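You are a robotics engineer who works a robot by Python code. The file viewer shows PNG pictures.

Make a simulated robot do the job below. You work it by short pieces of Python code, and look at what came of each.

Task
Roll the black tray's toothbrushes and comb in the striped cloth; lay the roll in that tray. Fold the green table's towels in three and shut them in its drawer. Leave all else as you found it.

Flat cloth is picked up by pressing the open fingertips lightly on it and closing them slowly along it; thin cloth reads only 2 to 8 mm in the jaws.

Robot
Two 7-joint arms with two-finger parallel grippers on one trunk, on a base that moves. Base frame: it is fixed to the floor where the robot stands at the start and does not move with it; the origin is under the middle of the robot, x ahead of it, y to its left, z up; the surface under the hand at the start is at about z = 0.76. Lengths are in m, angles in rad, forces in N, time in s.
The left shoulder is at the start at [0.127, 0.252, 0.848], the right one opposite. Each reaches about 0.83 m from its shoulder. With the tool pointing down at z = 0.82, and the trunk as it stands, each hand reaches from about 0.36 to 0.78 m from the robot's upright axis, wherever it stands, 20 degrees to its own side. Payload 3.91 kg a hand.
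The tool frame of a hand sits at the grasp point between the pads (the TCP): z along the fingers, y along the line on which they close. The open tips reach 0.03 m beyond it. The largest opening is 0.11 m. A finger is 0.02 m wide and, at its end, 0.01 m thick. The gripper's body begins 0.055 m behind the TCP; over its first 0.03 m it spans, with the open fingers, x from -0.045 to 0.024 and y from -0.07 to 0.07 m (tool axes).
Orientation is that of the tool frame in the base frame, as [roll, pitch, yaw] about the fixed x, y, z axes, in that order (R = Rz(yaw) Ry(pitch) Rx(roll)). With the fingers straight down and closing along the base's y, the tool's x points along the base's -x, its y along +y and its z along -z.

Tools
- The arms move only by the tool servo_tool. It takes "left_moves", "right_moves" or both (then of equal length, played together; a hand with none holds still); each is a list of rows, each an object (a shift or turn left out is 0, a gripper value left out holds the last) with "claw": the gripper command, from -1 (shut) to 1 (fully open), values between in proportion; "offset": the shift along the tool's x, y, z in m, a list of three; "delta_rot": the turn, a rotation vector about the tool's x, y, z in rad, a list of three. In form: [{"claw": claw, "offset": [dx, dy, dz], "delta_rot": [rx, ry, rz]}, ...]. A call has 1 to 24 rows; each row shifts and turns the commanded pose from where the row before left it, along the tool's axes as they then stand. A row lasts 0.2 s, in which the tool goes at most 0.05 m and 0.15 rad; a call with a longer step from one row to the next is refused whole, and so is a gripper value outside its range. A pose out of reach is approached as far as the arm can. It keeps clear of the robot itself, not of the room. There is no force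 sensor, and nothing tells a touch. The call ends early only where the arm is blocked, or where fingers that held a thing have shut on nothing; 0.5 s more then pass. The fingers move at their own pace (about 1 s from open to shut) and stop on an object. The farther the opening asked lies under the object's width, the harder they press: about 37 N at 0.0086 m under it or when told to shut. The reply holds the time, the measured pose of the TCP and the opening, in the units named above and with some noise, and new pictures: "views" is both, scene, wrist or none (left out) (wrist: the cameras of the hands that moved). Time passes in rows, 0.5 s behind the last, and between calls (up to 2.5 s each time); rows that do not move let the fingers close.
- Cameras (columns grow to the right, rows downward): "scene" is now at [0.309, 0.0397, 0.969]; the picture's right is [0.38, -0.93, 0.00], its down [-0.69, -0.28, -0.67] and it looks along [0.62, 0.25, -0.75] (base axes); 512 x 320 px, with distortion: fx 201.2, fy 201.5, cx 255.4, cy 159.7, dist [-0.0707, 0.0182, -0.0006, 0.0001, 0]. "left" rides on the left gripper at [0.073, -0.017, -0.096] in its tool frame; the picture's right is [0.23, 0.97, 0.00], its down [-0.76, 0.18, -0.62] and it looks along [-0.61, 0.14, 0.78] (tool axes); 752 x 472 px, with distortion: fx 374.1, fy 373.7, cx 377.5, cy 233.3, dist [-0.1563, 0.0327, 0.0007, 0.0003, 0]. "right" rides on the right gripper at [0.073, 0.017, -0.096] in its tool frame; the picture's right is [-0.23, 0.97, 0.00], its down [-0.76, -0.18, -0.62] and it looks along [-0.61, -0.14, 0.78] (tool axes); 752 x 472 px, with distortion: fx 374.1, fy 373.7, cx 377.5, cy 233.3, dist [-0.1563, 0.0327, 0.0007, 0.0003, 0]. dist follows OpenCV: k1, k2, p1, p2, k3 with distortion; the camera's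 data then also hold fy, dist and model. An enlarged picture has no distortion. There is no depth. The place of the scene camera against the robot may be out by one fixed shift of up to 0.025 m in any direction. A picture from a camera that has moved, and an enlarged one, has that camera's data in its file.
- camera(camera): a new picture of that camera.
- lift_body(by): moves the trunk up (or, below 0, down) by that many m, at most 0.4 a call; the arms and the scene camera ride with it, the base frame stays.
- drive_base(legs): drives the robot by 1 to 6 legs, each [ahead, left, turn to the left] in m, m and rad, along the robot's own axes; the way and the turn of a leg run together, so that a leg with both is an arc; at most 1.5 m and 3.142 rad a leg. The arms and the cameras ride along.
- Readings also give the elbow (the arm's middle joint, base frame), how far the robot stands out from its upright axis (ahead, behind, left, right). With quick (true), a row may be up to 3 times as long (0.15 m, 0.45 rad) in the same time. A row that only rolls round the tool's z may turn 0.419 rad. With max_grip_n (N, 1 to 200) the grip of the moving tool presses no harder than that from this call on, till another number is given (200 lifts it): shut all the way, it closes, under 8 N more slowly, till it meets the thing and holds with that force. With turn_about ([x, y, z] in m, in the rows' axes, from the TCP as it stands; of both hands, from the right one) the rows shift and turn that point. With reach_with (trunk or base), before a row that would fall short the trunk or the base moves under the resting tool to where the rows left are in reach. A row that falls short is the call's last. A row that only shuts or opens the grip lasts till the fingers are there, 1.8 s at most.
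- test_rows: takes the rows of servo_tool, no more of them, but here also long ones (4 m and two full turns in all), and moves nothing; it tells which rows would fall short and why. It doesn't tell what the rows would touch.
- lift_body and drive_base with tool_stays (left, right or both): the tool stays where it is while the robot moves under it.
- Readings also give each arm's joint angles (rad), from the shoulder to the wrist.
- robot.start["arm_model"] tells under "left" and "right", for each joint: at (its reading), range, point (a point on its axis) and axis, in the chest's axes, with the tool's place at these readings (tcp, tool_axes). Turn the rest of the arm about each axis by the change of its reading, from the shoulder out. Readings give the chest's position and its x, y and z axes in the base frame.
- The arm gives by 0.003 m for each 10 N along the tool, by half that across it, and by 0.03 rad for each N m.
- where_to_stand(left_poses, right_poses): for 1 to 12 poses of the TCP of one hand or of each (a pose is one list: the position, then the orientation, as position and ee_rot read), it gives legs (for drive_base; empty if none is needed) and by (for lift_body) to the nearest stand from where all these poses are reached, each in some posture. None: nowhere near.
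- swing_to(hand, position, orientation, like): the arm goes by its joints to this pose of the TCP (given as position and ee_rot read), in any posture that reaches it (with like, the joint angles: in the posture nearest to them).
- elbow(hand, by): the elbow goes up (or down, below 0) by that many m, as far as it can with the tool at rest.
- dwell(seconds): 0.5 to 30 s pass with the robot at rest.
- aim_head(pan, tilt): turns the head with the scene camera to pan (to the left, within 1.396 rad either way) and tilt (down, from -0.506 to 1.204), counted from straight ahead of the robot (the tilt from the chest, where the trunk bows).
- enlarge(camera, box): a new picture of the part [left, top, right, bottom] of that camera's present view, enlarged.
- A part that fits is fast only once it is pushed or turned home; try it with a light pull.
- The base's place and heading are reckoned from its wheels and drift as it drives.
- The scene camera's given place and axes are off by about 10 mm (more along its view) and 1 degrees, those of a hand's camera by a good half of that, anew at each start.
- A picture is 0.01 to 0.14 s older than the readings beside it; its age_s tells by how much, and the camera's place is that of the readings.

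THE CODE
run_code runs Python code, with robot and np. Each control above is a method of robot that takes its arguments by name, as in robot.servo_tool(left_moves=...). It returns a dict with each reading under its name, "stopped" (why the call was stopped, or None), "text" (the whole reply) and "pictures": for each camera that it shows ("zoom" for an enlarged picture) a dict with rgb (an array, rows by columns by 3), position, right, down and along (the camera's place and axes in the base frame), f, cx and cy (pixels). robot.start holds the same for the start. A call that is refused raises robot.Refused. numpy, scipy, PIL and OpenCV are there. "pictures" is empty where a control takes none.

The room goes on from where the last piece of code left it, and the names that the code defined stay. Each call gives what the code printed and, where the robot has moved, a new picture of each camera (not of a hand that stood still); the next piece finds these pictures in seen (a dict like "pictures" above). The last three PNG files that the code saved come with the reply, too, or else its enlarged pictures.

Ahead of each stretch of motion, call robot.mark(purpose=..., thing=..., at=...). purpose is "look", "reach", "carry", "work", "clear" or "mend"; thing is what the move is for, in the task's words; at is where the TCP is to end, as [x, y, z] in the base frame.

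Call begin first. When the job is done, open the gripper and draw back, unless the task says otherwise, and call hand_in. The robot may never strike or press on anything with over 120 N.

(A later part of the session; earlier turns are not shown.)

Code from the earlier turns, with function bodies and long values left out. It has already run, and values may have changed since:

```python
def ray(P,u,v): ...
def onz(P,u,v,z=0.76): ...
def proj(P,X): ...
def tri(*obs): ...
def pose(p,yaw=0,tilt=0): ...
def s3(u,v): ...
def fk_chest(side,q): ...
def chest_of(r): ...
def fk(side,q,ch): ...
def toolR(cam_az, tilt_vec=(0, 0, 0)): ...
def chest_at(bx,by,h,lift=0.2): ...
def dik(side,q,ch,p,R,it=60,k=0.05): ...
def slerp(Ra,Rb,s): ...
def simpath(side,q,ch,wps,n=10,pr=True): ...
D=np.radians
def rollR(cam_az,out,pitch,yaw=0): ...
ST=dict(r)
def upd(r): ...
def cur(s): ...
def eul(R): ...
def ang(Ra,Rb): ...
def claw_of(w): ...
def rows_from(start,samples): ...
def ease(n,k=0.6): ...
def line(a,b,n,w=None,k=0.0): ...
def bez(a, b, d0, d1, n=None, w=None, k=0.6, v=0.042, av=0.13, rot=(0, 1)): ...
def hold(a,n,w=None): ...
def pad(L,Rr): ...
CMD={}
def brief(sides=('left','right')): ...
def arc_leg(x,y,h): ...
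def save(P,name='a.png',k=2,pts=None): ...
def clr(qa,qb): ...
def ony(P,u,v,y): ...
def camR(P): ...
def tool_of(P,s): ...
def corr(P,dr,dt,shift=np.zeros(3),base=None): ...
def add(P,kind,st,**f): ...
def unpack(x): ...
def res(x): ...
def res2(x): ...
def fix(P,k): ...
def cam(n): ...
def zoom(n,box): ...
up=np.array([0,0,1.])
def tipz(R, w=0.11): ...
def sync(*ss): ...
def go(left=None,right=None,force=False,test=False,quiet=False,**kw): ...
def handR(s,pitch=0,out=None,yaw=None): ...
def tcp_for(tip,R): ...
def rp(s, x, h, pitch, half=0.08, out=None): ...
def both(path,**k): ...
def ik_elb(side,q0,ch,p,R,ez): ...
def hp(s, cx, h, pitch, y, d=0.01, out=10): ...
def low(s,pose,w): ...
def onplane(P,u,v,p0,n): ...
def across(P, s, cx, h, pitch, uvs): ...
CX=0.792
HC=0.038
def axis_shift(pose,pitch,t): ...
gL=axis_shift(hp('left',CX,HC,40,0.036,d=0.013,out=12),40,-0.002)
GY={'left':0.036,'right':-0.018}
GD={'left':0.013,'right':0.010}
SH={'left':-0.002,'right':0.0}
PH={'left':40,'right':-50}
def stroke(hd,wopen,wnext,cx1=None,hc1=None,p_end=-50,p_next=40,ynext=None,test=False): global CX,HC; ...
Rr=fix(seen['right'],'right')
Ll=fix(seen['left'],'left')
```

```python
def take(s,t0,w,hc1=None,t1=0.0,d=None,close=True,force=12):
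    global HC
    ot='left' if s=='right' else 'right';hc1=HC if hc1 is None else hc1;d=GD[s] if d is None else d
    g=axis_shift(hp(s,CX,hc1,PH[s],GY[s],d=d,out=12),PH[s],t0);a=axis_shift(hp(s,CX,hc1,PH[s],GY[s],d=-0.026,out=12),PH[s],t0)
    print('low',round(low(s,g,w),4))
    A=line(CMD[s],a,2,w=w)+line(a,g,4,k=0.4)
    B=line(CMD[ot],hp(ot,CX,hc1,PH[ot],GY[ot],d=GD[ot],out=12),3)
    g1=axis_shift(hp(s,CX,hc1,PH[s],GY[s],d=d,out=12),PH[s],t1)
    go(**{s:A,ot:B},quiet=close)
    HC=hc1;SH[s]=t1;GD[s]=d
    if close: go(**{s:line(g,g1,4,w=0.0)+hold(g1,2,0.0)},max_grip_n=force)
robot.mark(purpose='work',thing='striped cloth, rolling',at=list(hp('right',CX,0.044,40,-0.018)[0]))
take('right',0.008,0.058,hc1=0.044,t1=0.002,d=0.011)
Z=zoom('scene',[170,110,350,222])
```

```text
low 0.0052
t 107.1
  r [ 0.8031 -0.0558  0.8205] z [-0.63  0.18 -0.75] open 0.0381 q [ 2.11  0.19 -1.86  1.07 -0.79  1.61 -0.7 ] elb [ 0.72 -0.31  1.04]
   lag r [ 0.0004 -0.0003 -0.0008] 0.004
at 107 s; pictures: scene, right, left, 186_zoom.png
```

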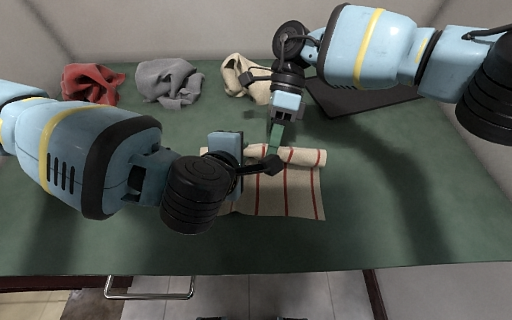

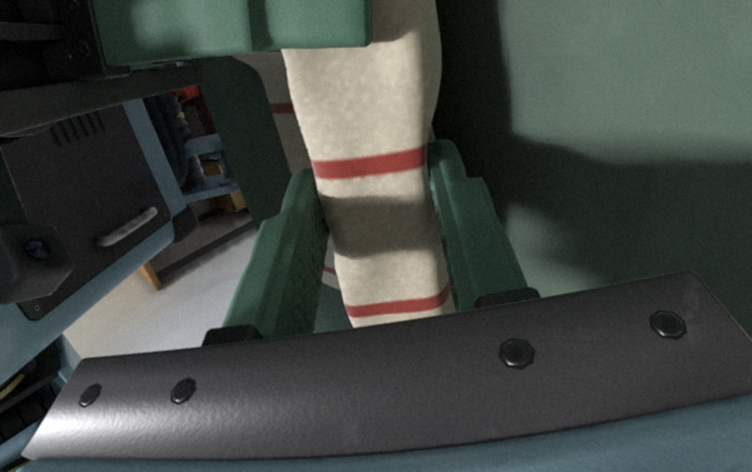

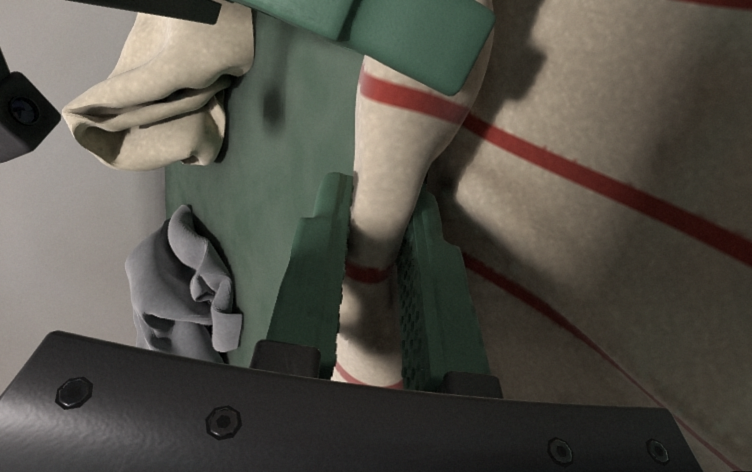

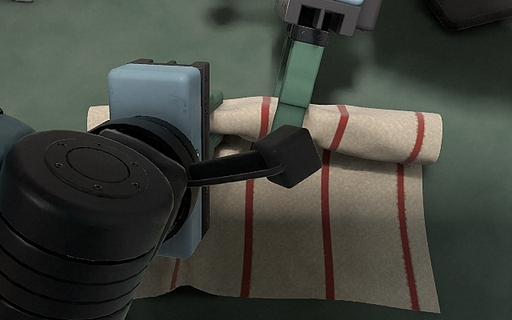

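```python
robot.mark(purpose='work',thing='striped cloth, rolling',at=list(hp('right',CX,0.04,-50,-0.018)[0]))
stroke('right',0.036,0.05,hc1=0.04)
Rr=fix(seen['right'],'right');Ll=fix(seen['left'],'left')
Z=zoom('scene',[170,110,350,222])
```

```text
t 111.9
  l [0.8354 0.0233 0.8518] z [-0.62 -0.23 -0.75] open 0.0497 q [ 2.08  0.1  -1.72  0.83 -0.88  1.79 -0.75] elb [0.7  0.24 1.04]
  r [ 0.7753 -0.0561  0.8161] z [ 0.74  0.23 -0.63] open 0.0367 q [ 2.33  0.3  -2.21  2.23 -2.73  1.29  0.69] elb [ 0.71 -0.35  1.11]
   lag l [-0.0001  0.0004  0.    ] 0.002
   lag r [-0.      0.0009 -0.0002] 0.001
at 112 s; pictures: scene, right, left, 190_zoom.png
```

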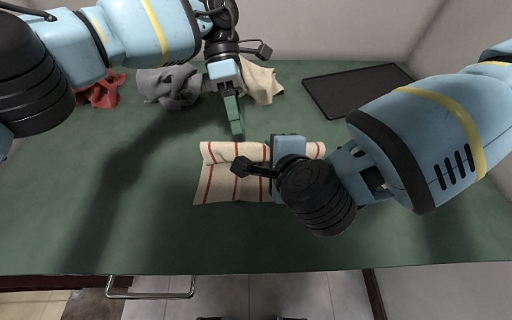

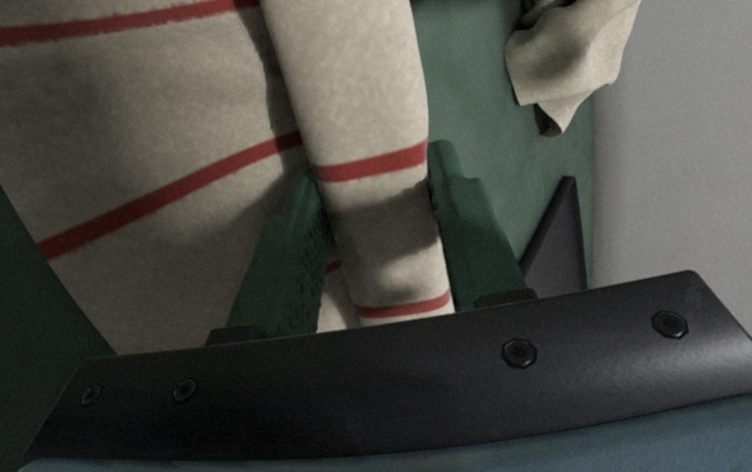

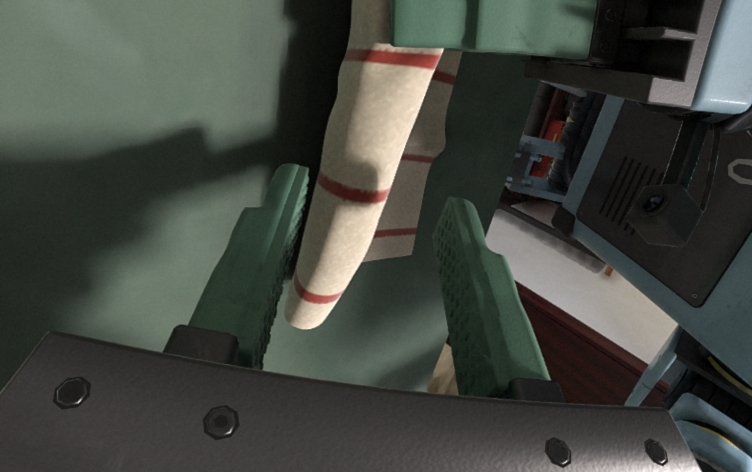

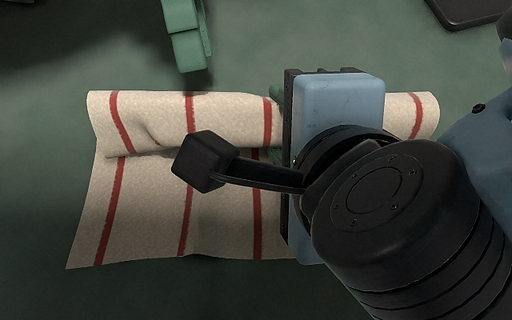

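```python
print(across(Ll,'left',CX,HC,40,[(345,55),(441,60),(330,120),(420,120),(318,178),(388,200),(295,280),(342,295)]))
print('tail end',[onz(Z,*uv,0.762) for uv in((66,268),(185,254),(257,259))])
Z2_=zoom('scene',[190,130,280,186])
```

```text
[(-0.7738, -0.021), (-0.0216, -0.017), (-0.6589, -0.11), (-0.0153, -0.001), (-0.6016, -0.179), (0.0034, 0.031), (-0.4475, -0.241), (0.0914, 0.138)]
tail end [array([0.6826, 0.1051, 0.762 ]), array([0.6971, 0.0186, 0.762 ]), array([ 0.6954, -0.0354,  0.762 ])]
at 112 s; pictures: 192_zoom.png
```

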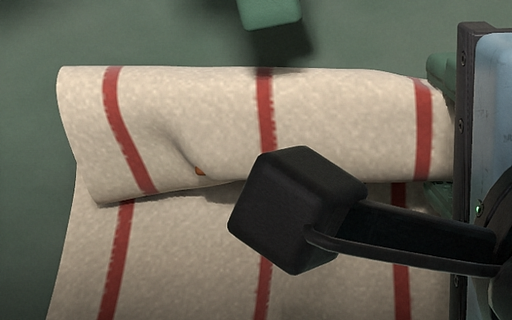

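```python
Ll=cam('left')
print(across(Ll,'left',CX,HC,40,[(345,55),(441,60),(330,120),(420,120),(318,178),(388,200),(295,280),(342,295)]))
```

```text
[(0.0218, -0.0), (-0.0189, -0.008), (0.0231, 0.028), (-0.0167, 0.02), (0.0239, 0.057), (-0.0114, 0.061), (0.0275, 0.116), (0.0006, 0.121)]
at 112 s; pictures: none, as the robot has not moved
```

```python
robot.mark(purpose='work',thing='striped cloth, rolling',at=list(hp('left',CX,0.042,-50,0.036)[0]))
take('left',0.003,0.052,hc1=0.042,t1=0.0,d=0.015)
if 0.012<ST['left_opening']<0.034:
    stroke('left',0.052,0.06,hc1=0.042)
    Rr=cam('right');Z=zoom('scene',[170,110,350,222])
```

```text
low 0.0052
t 117.1
  l [0.8    0.011  0.8092] z [-0.62 -0.23 -0.75] open 0.0194 q [ 2.03  0.18 -1.72  1.05 -0.92  1.65 -0.65] elb [0.7  0.26 1.01]
   lag l [ 0.0008  0.0001 -0.0009] 0.003
t 121.8
  l [0.7794 0.0097 0.8084] z [ 0.75 -0.18 -0.63] open 0.0191 q [ 2.23  0.34 -2.1   2.2  -2.73  1.34  0.56] elb [0.69 0.31 1.07]
  r [ 0.8349 -0.0676  0.8609] z [-0.63  0.19 -0.75] open 0.0596 q [ 2.21  0.13 -1.95  0.91 -0.67  1.72 -0.8 ] elb [ 0.72 -0.29  1.07]
   lag l [0.0003 0.0003 0.0001] 0.005
   lag r [-0.0007 -0.     -0.0003] 0.003
at 122 s; pictures: scene, right, left, 201_zoom.png
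```

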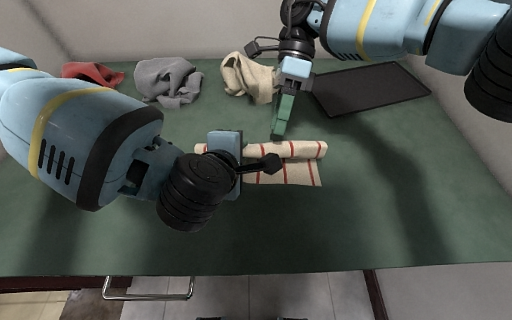

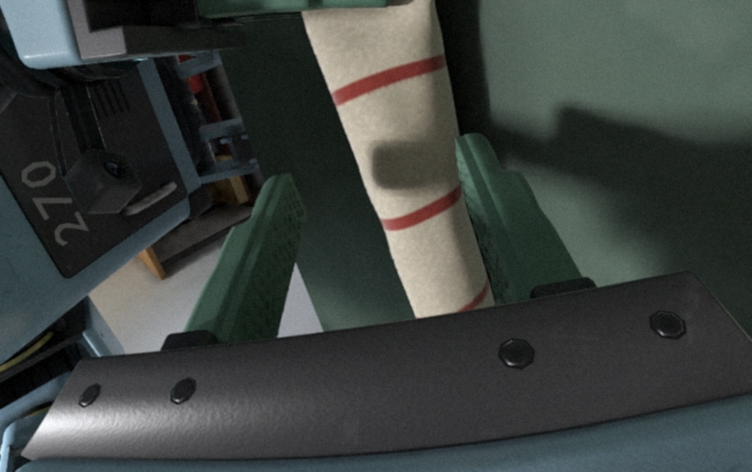

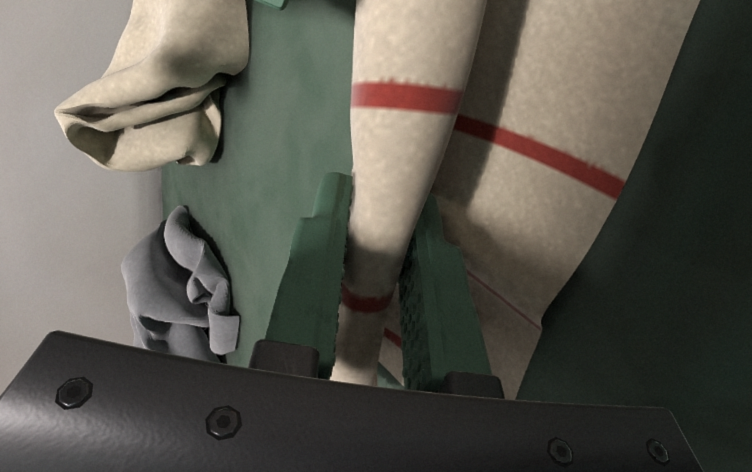

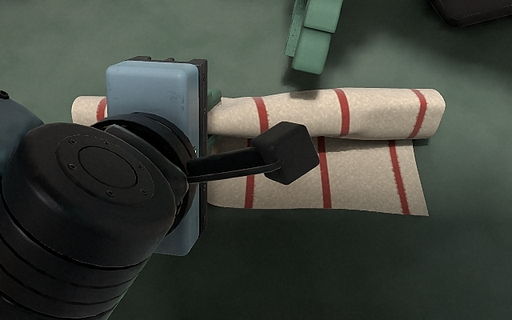

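```python
m=across(Rr,'right',CX,HC,40,[(335,100),(445,60),(360,165),(455,130),(385,225),(462,190)]);print(m)
print('tail end',[onz(Z,*uv,0.762) for uv in((247,208),(328,208),(428,215))])
robot.mark(purpose='work',thing='striped cloth, rolling',at=list(hp('right',CX,0.042,-50,-0.018)[0]))
take('right',0.008,0.062,hc1=0.046,t1=0.002,d=0.012)
if 0.03<ST['right_opening']<0.05:
    stroke('right',0.038,0.054,hc1=0.042)
    Ll=cam('left');Z=zoom('scene',[170,110,350,222])
```

```text
[(-0.0163, -0.004), (0.0354, 0.002), (-0.0125, -0.037), (0.0349, -0.029), (-0.0076, -0.071), (0.0341, -0.06)]
tail end [array([ 0.7353, -0.0273,  0.762 ]), array([ 0.7379, -0.0897,  0.762 ]), array([ 0.7351, -0.1663,  0.762 ])]
low 0.0051
t 124.9
  r [ 0.8023 -0.0558  0.8214] z [-0.64  0.18 -0.75] open 0.0396 q [ 2.17  0.18 -1.95  1.08 -0.7   1.58 -0.74] elb [ 0.72 -0.3   1.05]
   lag r [ 0.0003 -0.0003 -0.0011] 0.004
t 129.6
  l [0.8352 0.0238 0.8533] z [-0.62 -0.23 -0.75] open 0.0541 q [ 2.18  0.1  -1.92  0.86 -0.7   1.73 -0.8 ] elb [0.7  0.24 1.06]
  r [ 0.7757 -0.0568  0.8179] z [ 0.74  0.24 -0.63] open 0.0367 q [ 2.41  0.27 -2.25  2.25 -2.71  1.26  0.75] elb [ 0.71 -0.34  1.12]
   lag l [-0.0003  0.0009 -0.0005] 0.004
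   lag r [-0.0004  0.0002  0.0003] 0.007
at 130 s; pictures: scene, right, left, 210_zoom.png
```

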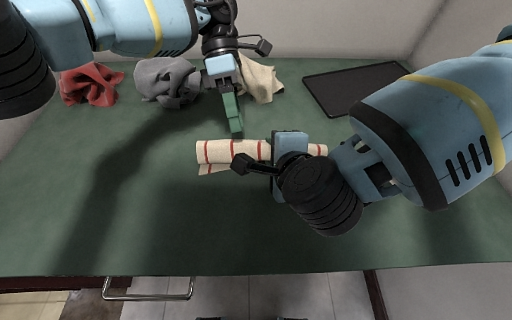

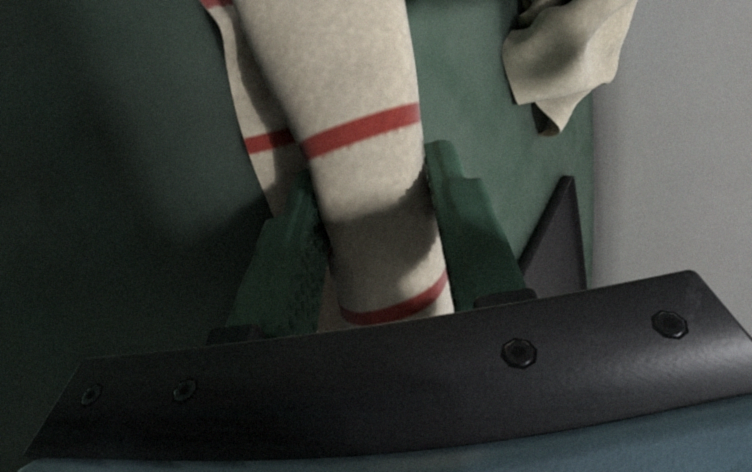

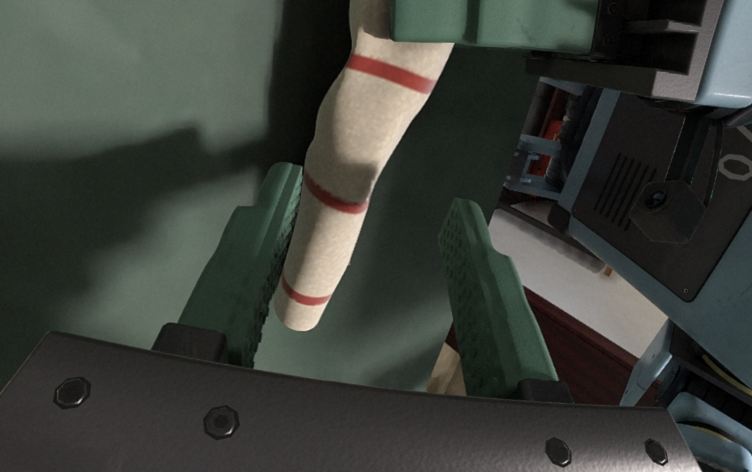

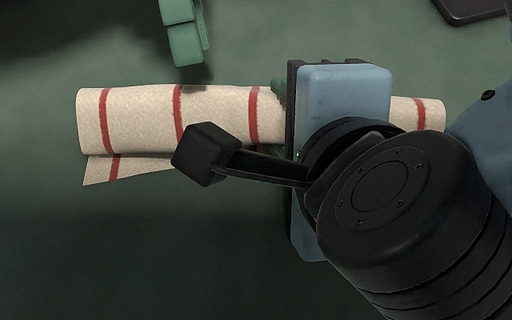

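```python
m=across(Ll,'left',CX,HC,40,[(347,62),(432,92),(317,125),(405,135),(304,180),(367,208),(282,282),(330,298)]);print(m)
print('tail end',[onz(Z,*uv,0.762) for uv in((82,185),(170,168))],'ends',[onz(Z,*uv,0.80) for uv in((77,118),(446,112))])
```

```text
[(0.0207, 0.003), (-0.0183, 0.007), (0.0287, 0.032), (-0.0113, 0.028), (0.0307, 0.059), (-0.0018, 0.067), (0.0348, 0.119), (0.0073, 0.125)]
tail end [array([0.7496, 0.103 , 0.762 ]), array([0.7679, 0.0357, 0.762 ])] ends [array([0.7871, 0.1052, 0.8   ]), array([ 0.8053, -0.1786,  0.8   ])]
at 130 s; pictures: none, as the robot has not moved
```

```python
robot.mark(purpose='work',thing='striped cloth, rolling',at=list(hp('left',CX,0.042,-50,0.036)[0]))
take('left',0.008,0.054,hc1=0.047,t1=0.003,d=0.016)
if 0.012<ST['left_opening']<0.036:
    stroke('left',0.054,0.064,hc1=0.042,ynext=-0.012)
    Rr=cam('right');Z=zoom('scene',[170,110,350,222])
```

```text
low 0.0056
t 133.1
  l [0.8014 0.012  0.8121] z [-0.62 -0.23 -0.75] open 0.0308 q [ 2.14  0.16 -1.92  1.05 -0.73  1.58 -0.73] elb [0.7  0.25 1.04]
   lag l [ 0.0005  0.001  -0.0003] 0.004
t 137.7
  l [0.7798 0.0102 0.8076] z [ 0.76 -0.18 -0.63] open 0.0194 q [ 2.37  0.24 -2.24  2.2  -2.7   1.26  0.74] elb [0.69 0.29 1.11]
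  r [ 0.8351 -0.0611  0.8615] z [-0.64  0.19 -0.74] open 0.0638 q [ 2.21  0.11 -1.95  0.88 -0.65  1.72 -0.8 ] elb [ 0.72 -0.28  1.07]
   lag l [-0.      0.0008 -0.0001] 0.002
   lag r [-0.0003  0.0005  0.0003] 0.007
at 138 s; pictures: scene, right, left, 219_zoom.png
```

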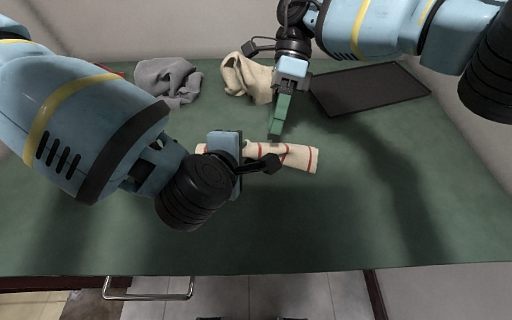

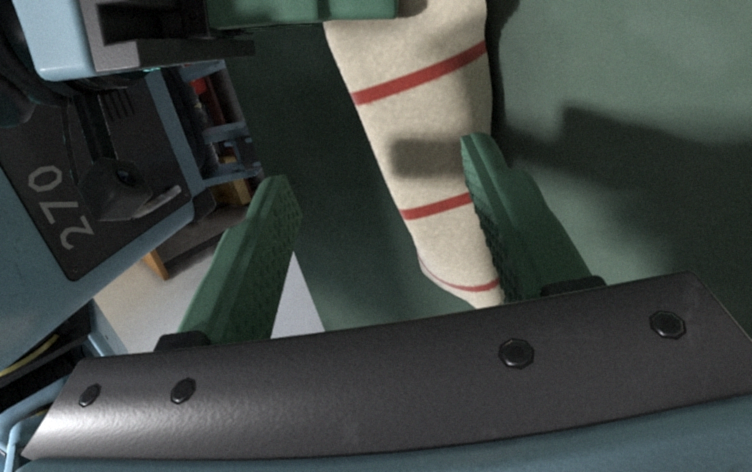

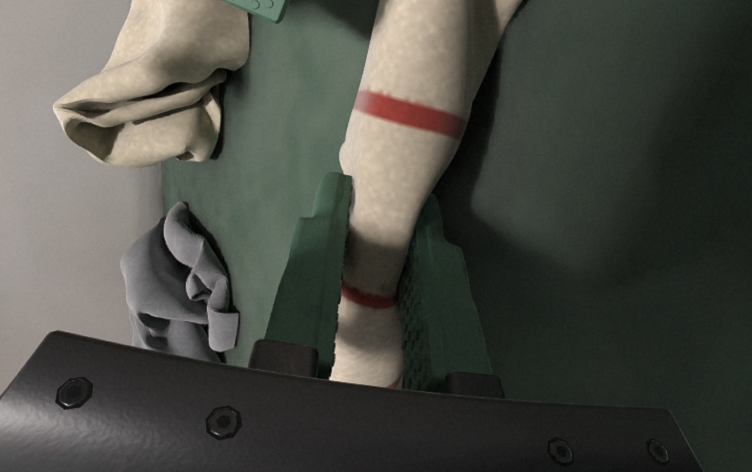

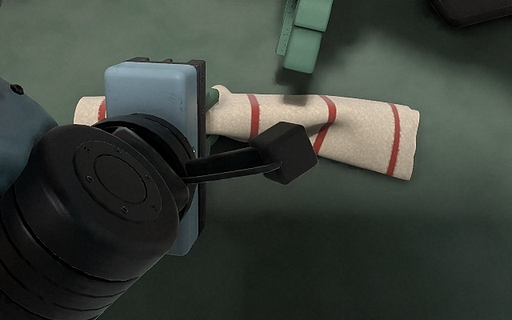

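```python
m=across(Rr,'right',CX,HC,40,[(325,25),(487,10),(355,100),(488,50),(378,160),(494,110),(402,215),(420,262)]);print(m)
Za=zoom('right',[280,0,620,320]);Zb=zoom('scene',[235,125,335,188]);Zc=zoom('left',[280,0,600,200])
```

```text
[(-0.0133, 0.035), (0.0556, 0.026), (-0.0083, 0.0), (0.0537, 0.009), (-0.0043, -0.03), (0.0531, -0.017), (0.0013, -0.061), (0.0056, -0.09)]
at 138 s; pictures: 221_zoom.png, 222_zoom.png, 223_zoom.png
```

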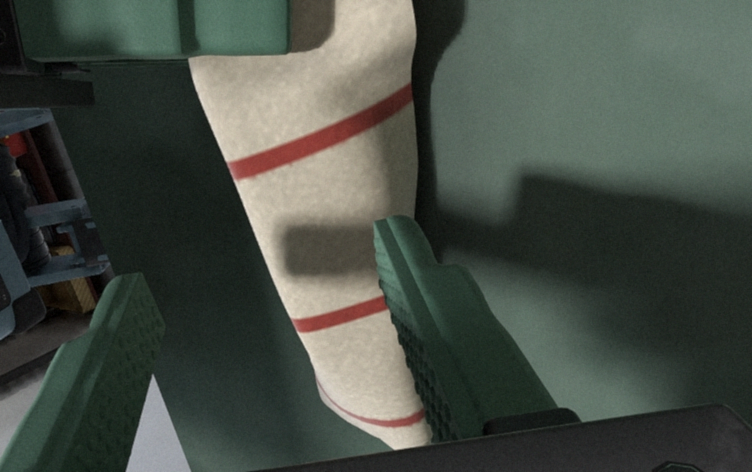

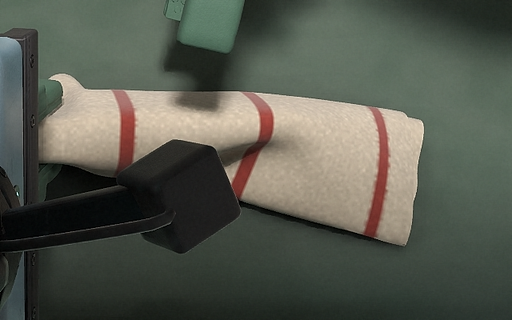

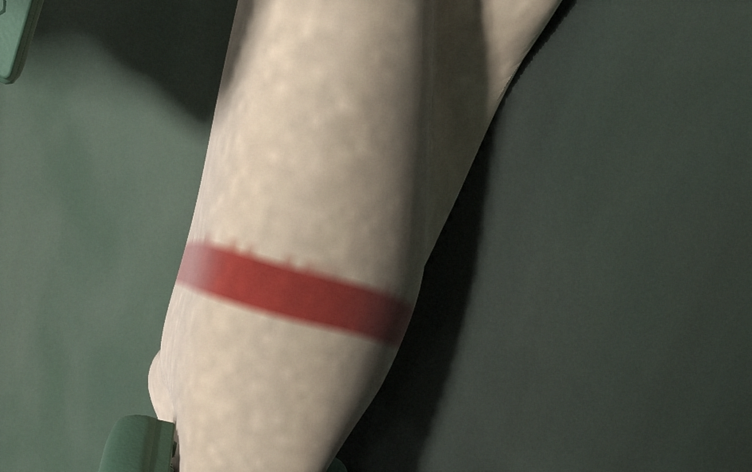

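```python
robot.mark(purpose='work',thing='striped cloth, rolling',at=list(hp('right',CX,0.056,40,-0.012)[0]))
take('right',0.016,0.068,hc1=0.057,t1=0.005,d=0.014)
Z=zoom('scene',[170,100,350,212])
```

```text
low 0.0075
t 141.5
  r [ 0.8037 -0.0497  0.8291] z [-0.63  0.18 -0.75] open 0.0418 q [ 2.18  0.16 -1.96  1.07 -0.69  1.58 -0.73] elb [ 0.72 -0.3   1.06]
   lag r [ 0.0009 -0.0003 -0.0009] 0.005
at 142 s; pictures: scene, right, left, 228_zoom.png
```

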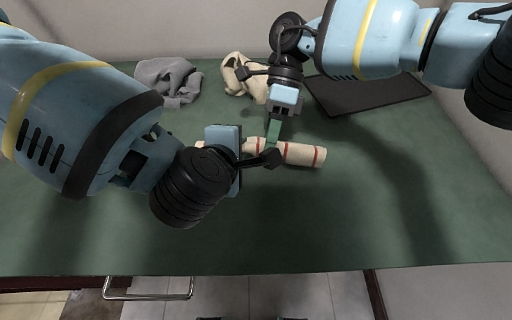

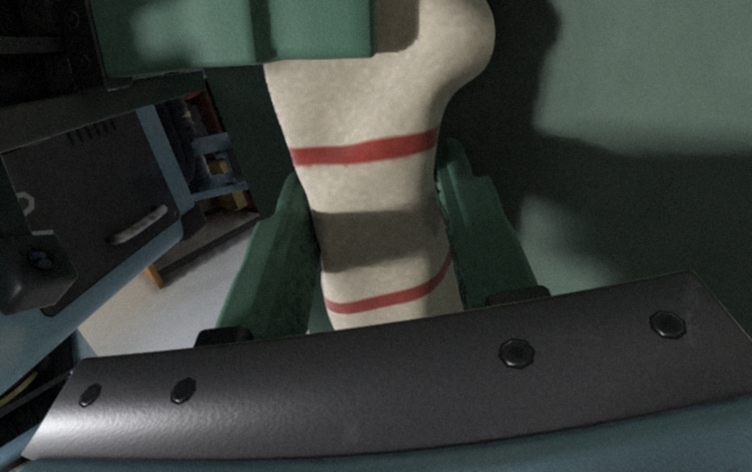

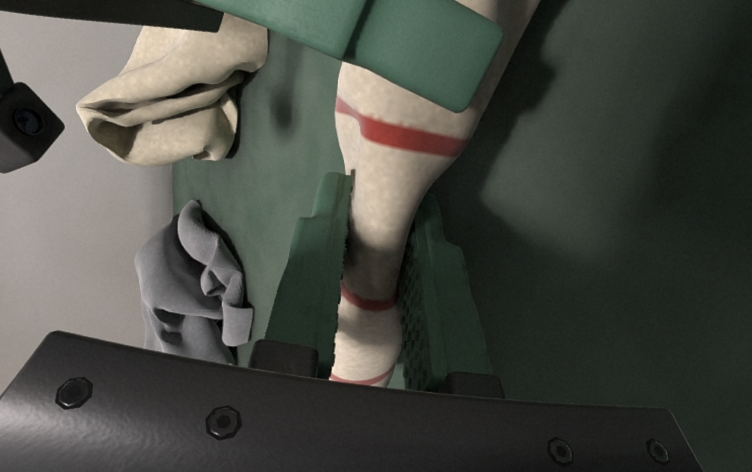

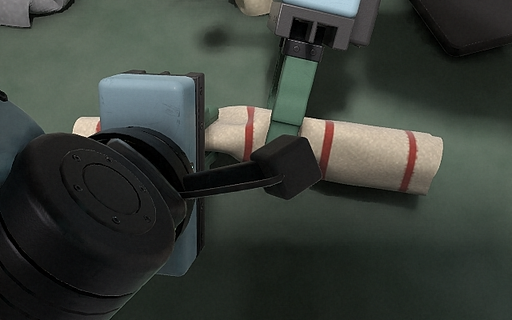

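```python
robot.mark(purpose='work',thing='striped cloth, rolling',at=list(hp('right',CX,0.05,0,-0.012)[0]))
o0=CMD['left'];O=[(o0[0]+up*0.0006*i,o0[1],0.054) for i in(1,2)]
for d,y in((-0.003,0.036),(-0.022,0.036),(-0.042,0.048)): O.append(hp('left',CX,HC+0.002,-50,y,d=d,out=12)+(None,))
endL=(np.array([0.80,0.24,0.85]),handR('left',0,D(66)))
O+=bez(O[-1],endL,np.array([-0.01,0.07,0.03]),np.array([-0.02,-0.02,0.05]),n=14,w=0.11,k=0.4)
H=hold(CMD['right'],7)
for t in ease(9,0.5):
    pt=40-40*t;H.append(axis_shift(hp('right',CX,HC,pt,-0.012,d=0.014,out=12*(1-t)),pt,0.005*(1-t))+(None,))
go(O,H);PH['right']=0
Z=zoom('scene',[170,100,350,212])
```

```text
STOPPED stopped in row 16 (left hand): the arm was blocked; the commanded pose is now the measured one
t 145.3
  l [0.7667 0.1743 0.8831] z [ 0.3  -0.71 -0.63] open 0.1100 q [ 2.43  1.2  -2.08  2.15 -1.16  0.49 -0.97] elb [0.5  0.52 1.08]
  r [ 0.7925 -0.0451  0.8366] z [-0.14  0.04 -0.99] open 0.0374 q [ 2.47  0.2  -2.09  1.58 -1.06  1.14 -0.41] elb [ 0.7  -0.31  1.15]
   lag l [-0.0333 -0.0657  0.0331] 0.448
   lag r [ 0.0036 -0.0011 -0.0009] 0.146
t: 145.3
left_position: [0.7667, 0.1743, 0.8831]
left_ee_rot: [-2.709, -0.799, -1.749]
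left_opening: 0.11
left_joint angles: [2.429, 1.199, -2.075, 2.155, -1.161, 0.492, -0.967]
left_elbow: [0.503, 0.5249, 1.082]
right_position: [0.7925, -0.0451, 0.8366]
right_ee_rot: [-3.002, -0.044, 1.597]
right_opening: 0.0374
right_joint angles: [2.466, 0.195, -2.094, 1.583, -1.063, 1.143, -0.412]
right_elbow: [0.7039, -0.312, 1.146]
left joints allow a turn about the tool's z of: [2.094, -4.363]
right joints allow a turn about the tool's z of: [3.665, -2.618]
trunk travel left (down, up): [-0.317, 0.198]
robot x, y, heading: [0.2975, -0.0332, 0.031]
stands out: [0.57, 0.31, 0.63, 0.36]
chest position: [0.3601, -0.0321, 1.065]
chest axes: [[0.8407, 0.0266, -0.5408], [-0.0314, 0.9995, 0.0004], [0.5405, 0.0166, 0.8412]]
head pan, tilt: [0.0, 1.0]
stopped in row 16 (left hand): the arm was blocked; the commanded pose is now the measured one
Traceback (most recent call last):
  File "code65", line 10, in <module>
    go(O,H);PH['right']=0
    ~~^^^^^
  File "code26", line 18, in go
    print(r['text']);sync(*S);raise RuntimeError('stopped: '+str(r['stopped']))
                              ^^^^^^^^^^^^^^^^^^^^^^^^^^^^^^^^^^^^^^^^^^^^^^^^^
RuntimeError: stopped: stopped in row 16 (left hand): the arm was blocked; the commanded pose is now the measured one
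at 145 s; pictures: scene, right, left
```

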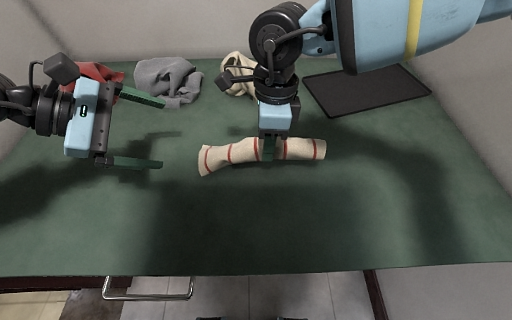

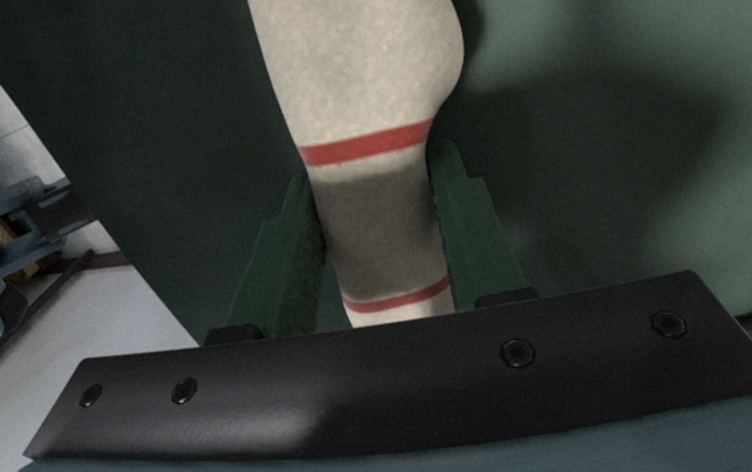

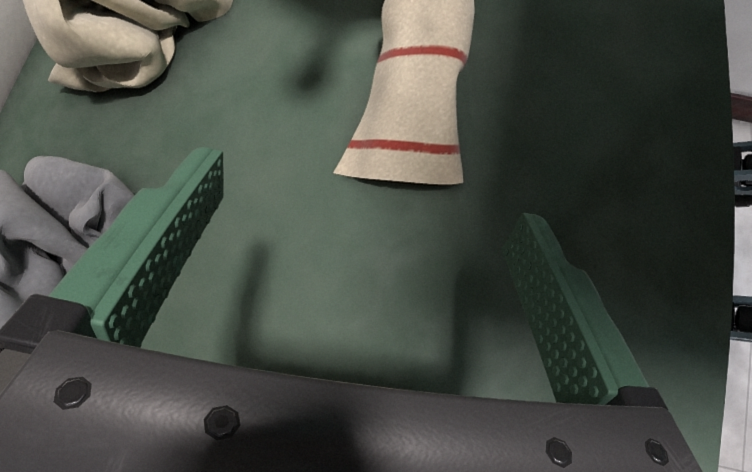

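```python
PH['right']=8
def ywall(x,side): return (0.578+0.066*(x-0.5)) if side=='left' else (-0.607+0.066*(x-0.6))
def elbow_check(s,S):
    ch=chest_of(ST);q=np.array(ST[s+'_joint angles']);m=9;zmin=9
    for p,R,w in S:
        q,e,er,pts=dik(s,q,ch,np.array(p),R,it=8,k=0.02)
        for P_,rad in((pts[3],0.075),(pts[5],0.06)):
            c=(ywall(P_[0],s)-P_[1])*(1 if s=='left' else -1)-rad;m=min(m,c)
    return m,q,pts[3]
_go2=go
def go(left=None,right=None,**kw):
    for s,S in(('left',left),('right',right)):
        if S:
            m,q,el=elbow_check(s,S);m0=elbow_check(s,[cur(s)+(None,)])[0]
            if kw.get('test'): print(s,'wall clearance %.3f'%m,'end q',np.round(q,2),'elbow',np.round(el,2))
            if m<min(0.025,m0-0.003) and not kw.get('force'):
                if kw.get('test'): print('TOO NEAR THE WALL');return False
                raise RuntimeError('%s elbow too near the wall: %.3f'%(s,m))
    return _go2(left,right,**kw)
Za=zoom('scene',[185,115,345,215]);Zb=zoom('left',[280,0,560,200]);Zc=zoom('right',[200,0,560,330])
```

```text
at 146 s; pictures: 233_zoom.png, 234_zoom.png, 235_zoom.png
```

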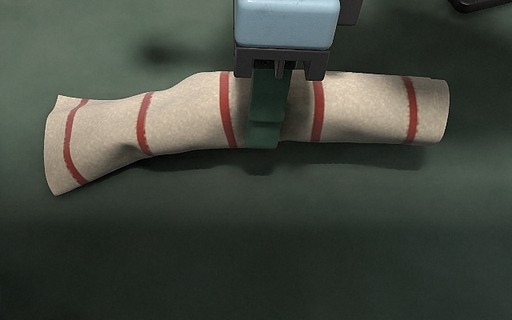

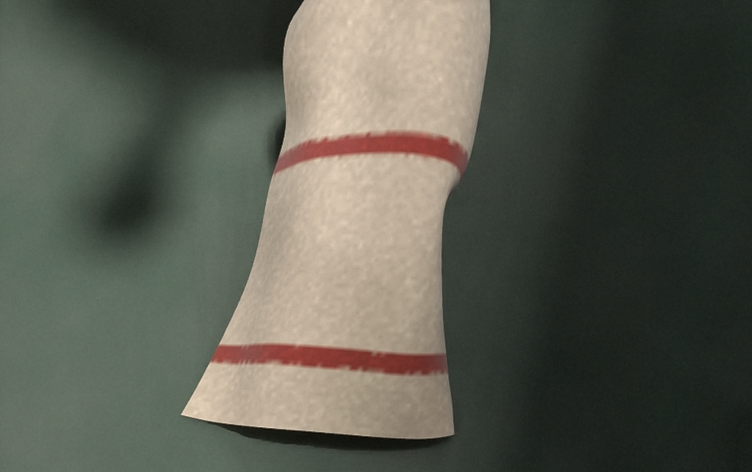

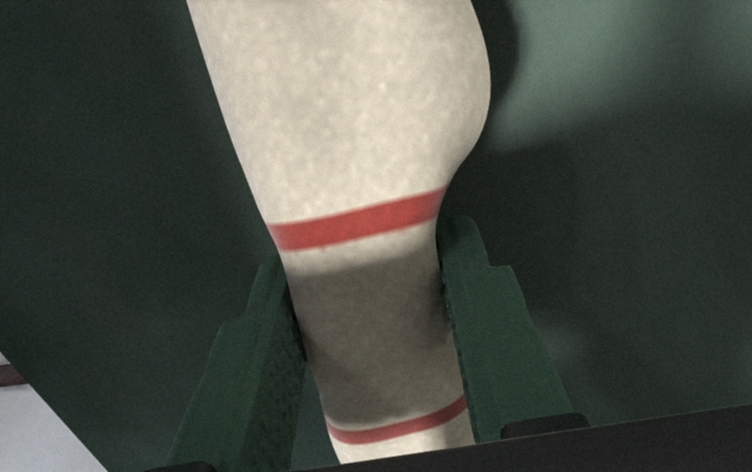

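```python
robot.mark(purpose='carry',thing='roll',at=[0.96,-0.35,0.90])
RT=toolR(D(90+18))
Rp=bez(CMD['right'],([0.955,-0.35,0.90],RT),up*0.09,np.array([-0.05,0.1,0.0]),n=13,k=0.6)
Lp=line(CMD['left'],([0.84,0.13,0.97],handR('left',0,D(10))),9,k=0.6)
if go(Lp,Rp,test=True): go(Lp,Rp)
Za=zoom('scene',[290,50,450,150])
```

```text
left wall clearance -0.016 end q [ 2.63  0.58 -1.96  1.62 -1.07  1.31 -0.65] elbow [0.63 0.39 1.18]
right wall clearance 0.075 end q [ 2.42  0.64 -2.    1.11 -1.25  1.44 -1.45] elbow [ 0.67 -0.45  1.12]
every row is in reach
t 149.0
  l [0.8394 0.1304 0.9703] z [ 0.01 -0.17 -0.98] open 0.1100 q [ 2.66  0.57 -2.    1.63 -1.04  1.29 -0.66] elb [0.63 0.39 1.19]
  r [ 0.9547 -0.3494  0.9   ] z [ 0. -0. -1.] open 0.0376 q [ 2.48  0.62 -2.11  1.12 -1.18  1.4  -1.47] elb [ 0.66 -0.45  1.13]
   lag l [-0.0006  0.0004  0.0003] 0.002
   lag r [-0.0003  0.0006  0.    ] 0.002
at 149 s; pictures: scene, right, left, 239_zoom.png
```

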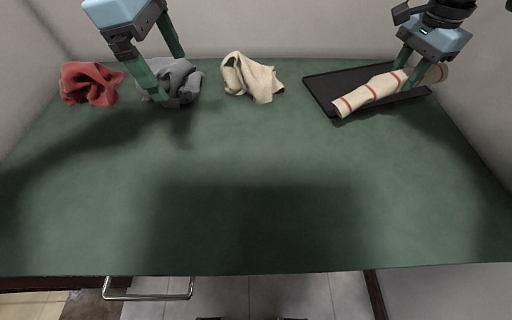

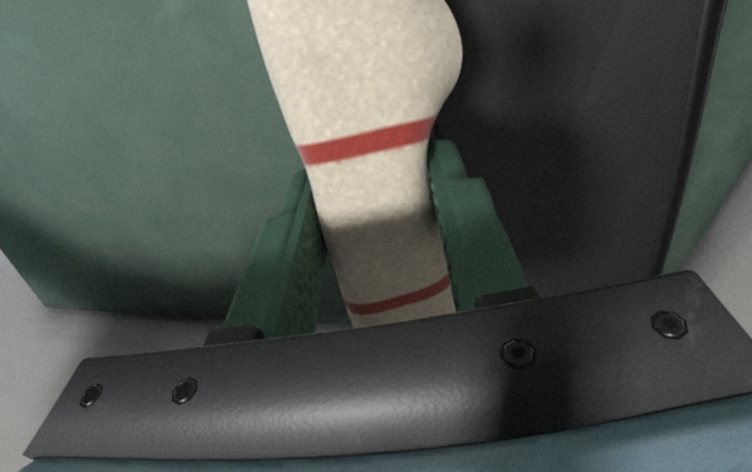

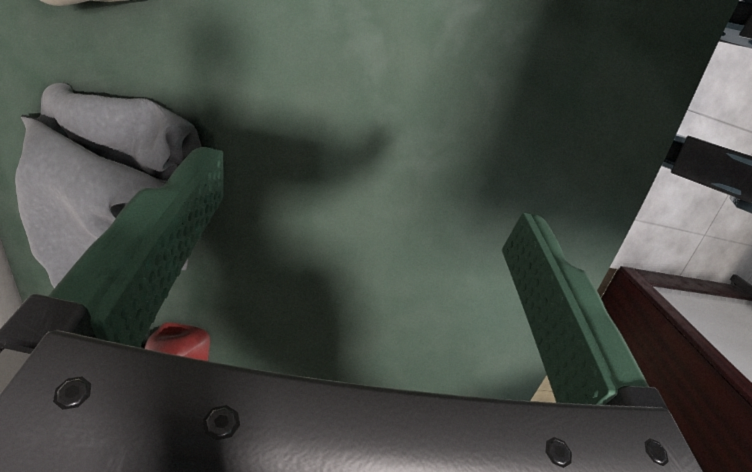

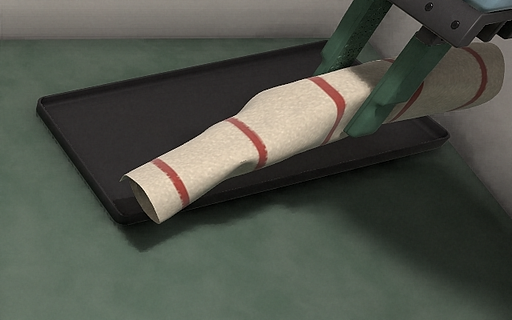

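```python
Zb=zoom('scene',[320,85,384,125])
robot.mark(purpose='carry',thing='roll',at=[1.06,-0.355,0.90])
r=upd(robot.drive_base(legs=[arc_leg(0.39,-0.04,D(3))]));print(r['stopped'],ST['robot x, y, heading']);sync();brief()
r=upd(robot.aim_head(pan=-0.3,tilt=0.85));sync()
P12=cam('scene');save(P12,k=3);Rr=cam('right')
```

```text
None [0.3902, -0.0379, 0.052]
  l [0.9274 0.1342 0.97  ] z [ 0.01 -0.17 -0.98] open 0.1100 q [ 2.66  0.57 -2.    1.62 -1.04  1.29 -0.66] elb [0.71 0.39 1.19]
  r [ 1.0521 -0.3426  0.8997] z [ 0. -0. -1.] open 0.0376 q [ 2.48  0.62 -2.11  1.12 -1.18  1.4  -1.47] elb [ 0.76 -0.45  1.13]
at 155 s; pictures: scene, right, left, a.png
```

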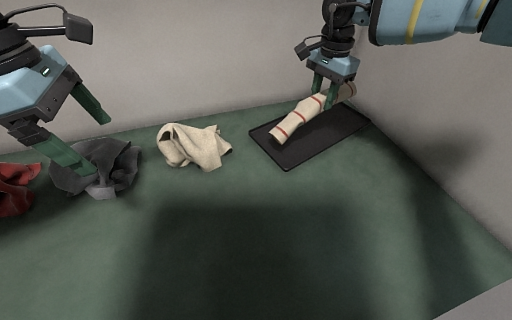

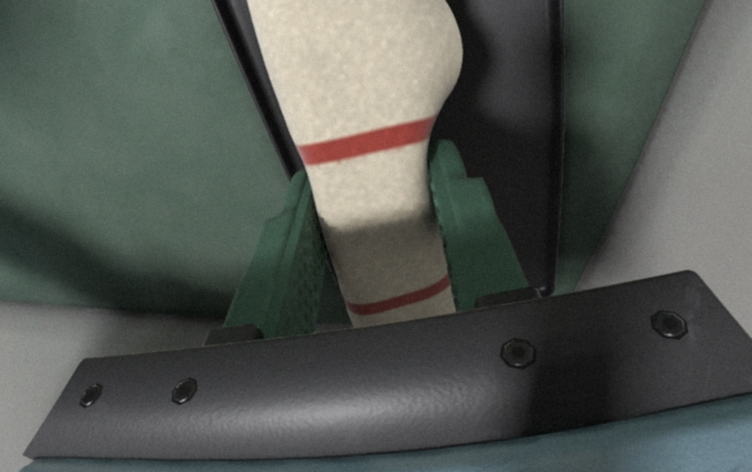

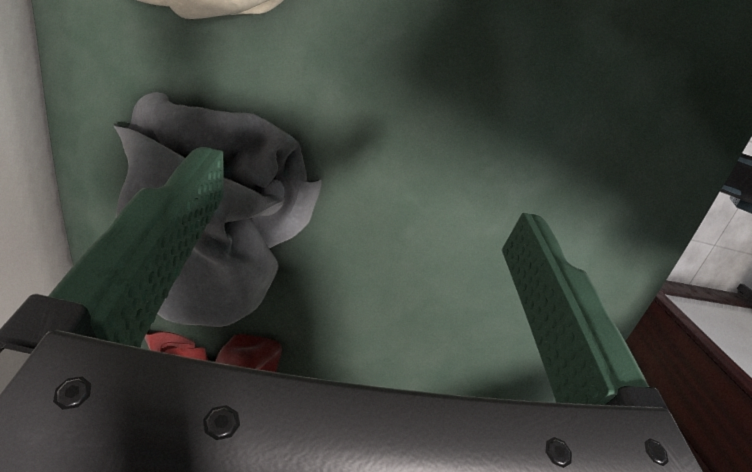

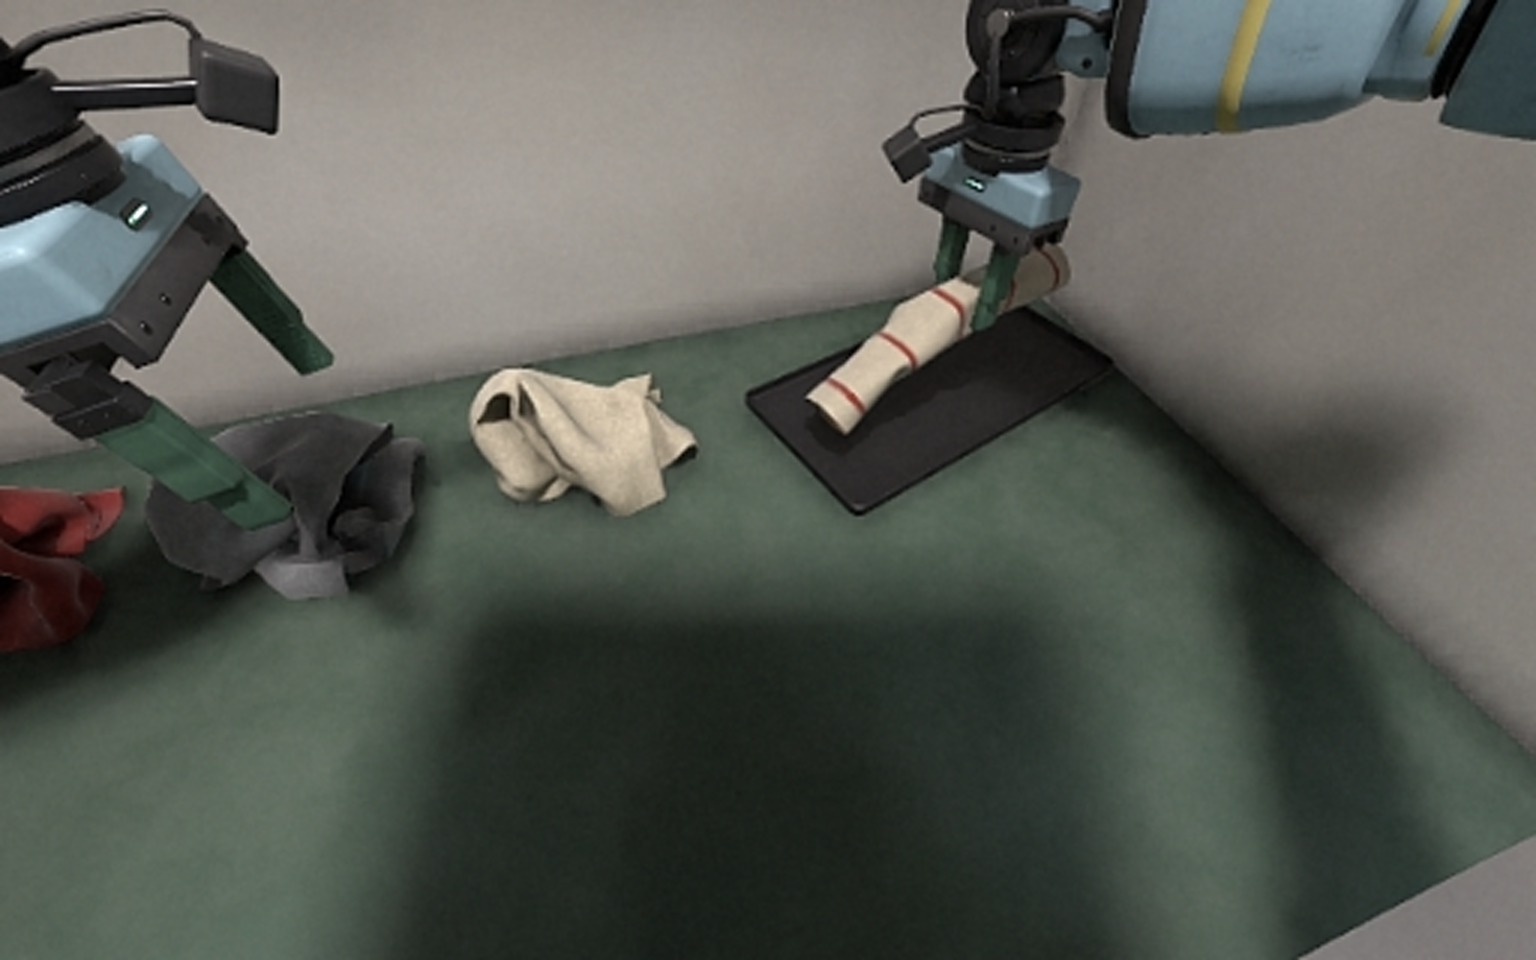

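```python
T=[onz(P12,*s3(*uv),0.775) for uv in((858,513),(746,396),(1116,362))];print(T,(T[1]+T[2])/2)
p,R=cur('right');n=R[:,1]
for uv in((815,395),(848,432),(1062,265),(1040,245)): 
    X=onplane(P12,*s3(*uv),p,n);print(uv,X,'along',(X-p)@R[:,0])
save(Zb,'a.png',2)
Zc=zoom('scene',[255,70,375,160]);save(Zc,'b.png',2)
```

```text
[array([ 0.9281, -0.2134,  0.775 ]), array([ 1.0926, -0.1555,  0.775 ]), array([ 1.0574, -0.5588,  0.775 ])] [ 1.075  -0.3572  0.775 ]
(815, 395) [ 1.0009 -0.1933  0.8456] along 0.15794647421753122
(848, 432) [ 1.0151 -0.2341  0.7812] along 0.11491953052157163
(1062, 265) [ 1.0979 -0.4739  0.8763] along -0.13904163879078132
(1040, 245) [ 1.0813 -0.426   0.9102] along -0.08840355250919972
at 155 s; pictures: a.png, b.png
```

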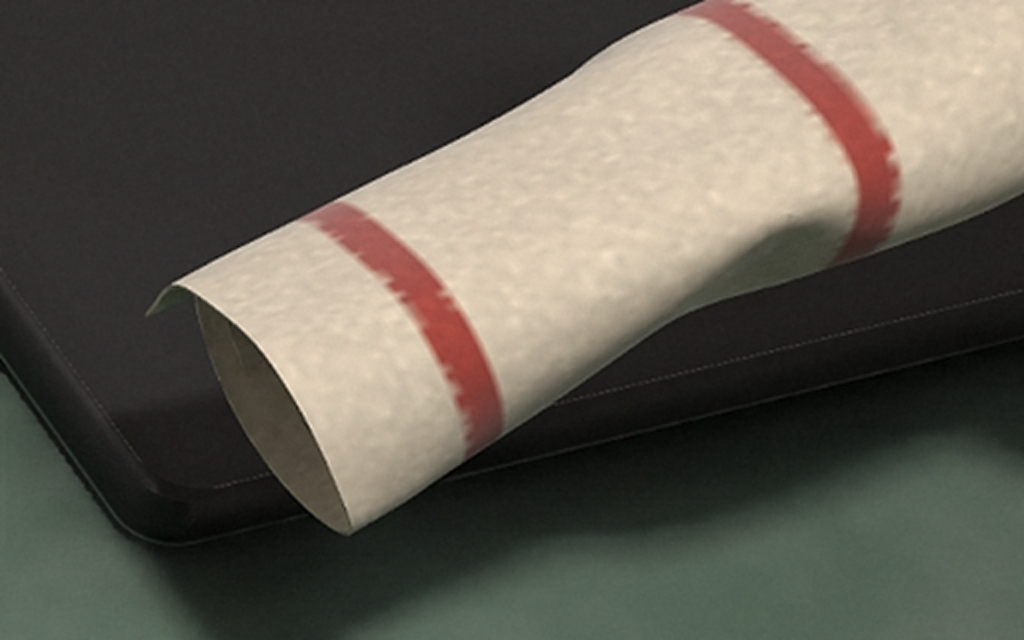

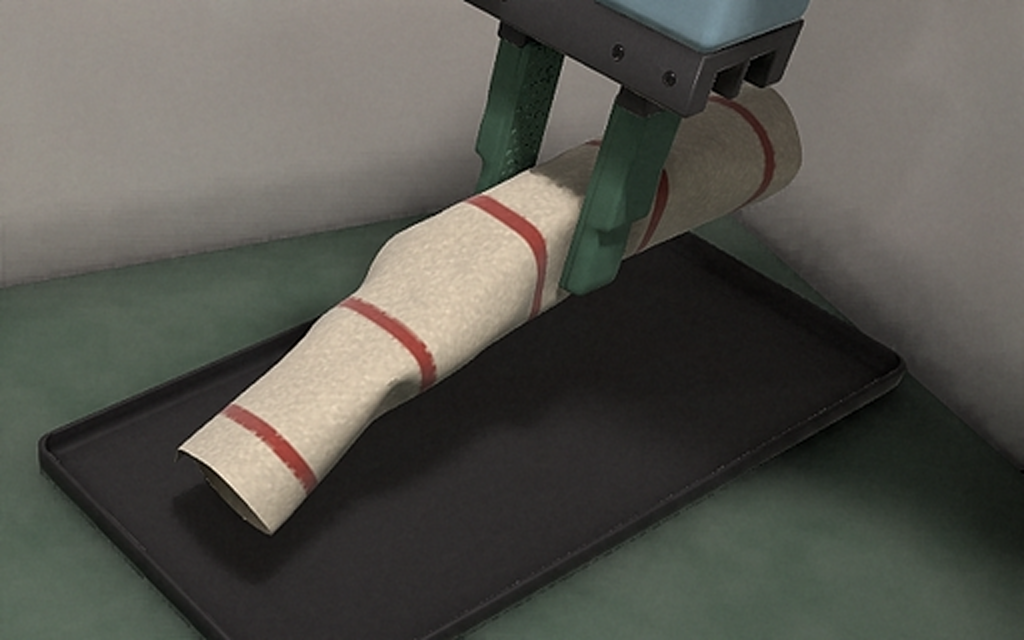

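```python
RT2=rollR(D(90),D(9),0,D(20));u=np.array([np.cos(D(20)),np.sin(D(20)),0])
tip=np.array([1.072,-0.358,0.7725]);pT=tcp_for(tip,RT2)
robot.mark(purpose='carry',thing='roll',at=list(pT))
Rp=bez(CMD['right'],(pT,RT2),np.array([0,-0.01,-0.04]),-u*0.025+up*0.02,n=10,k=0.6,rot=(0,0.5))
go(right=Rp)
Zc=zoom('scene',[240,80,390,185]);save(Zc,'b.png',2)
```

```text
t 157.0
  r [ 1.0731 -0.3629  0.8041] z [-0.05  0.15 -0.99] open 0.0372 q [ 2.2   0.57 -2.01  0.78 -1.08  1.34 -1.74] elb [ 0.78 -0.43  1.06]
   lag r [-0.0005 -0.0005  0.002 ] 0.004
at 157 s; pictures: scene, right, b.png
```

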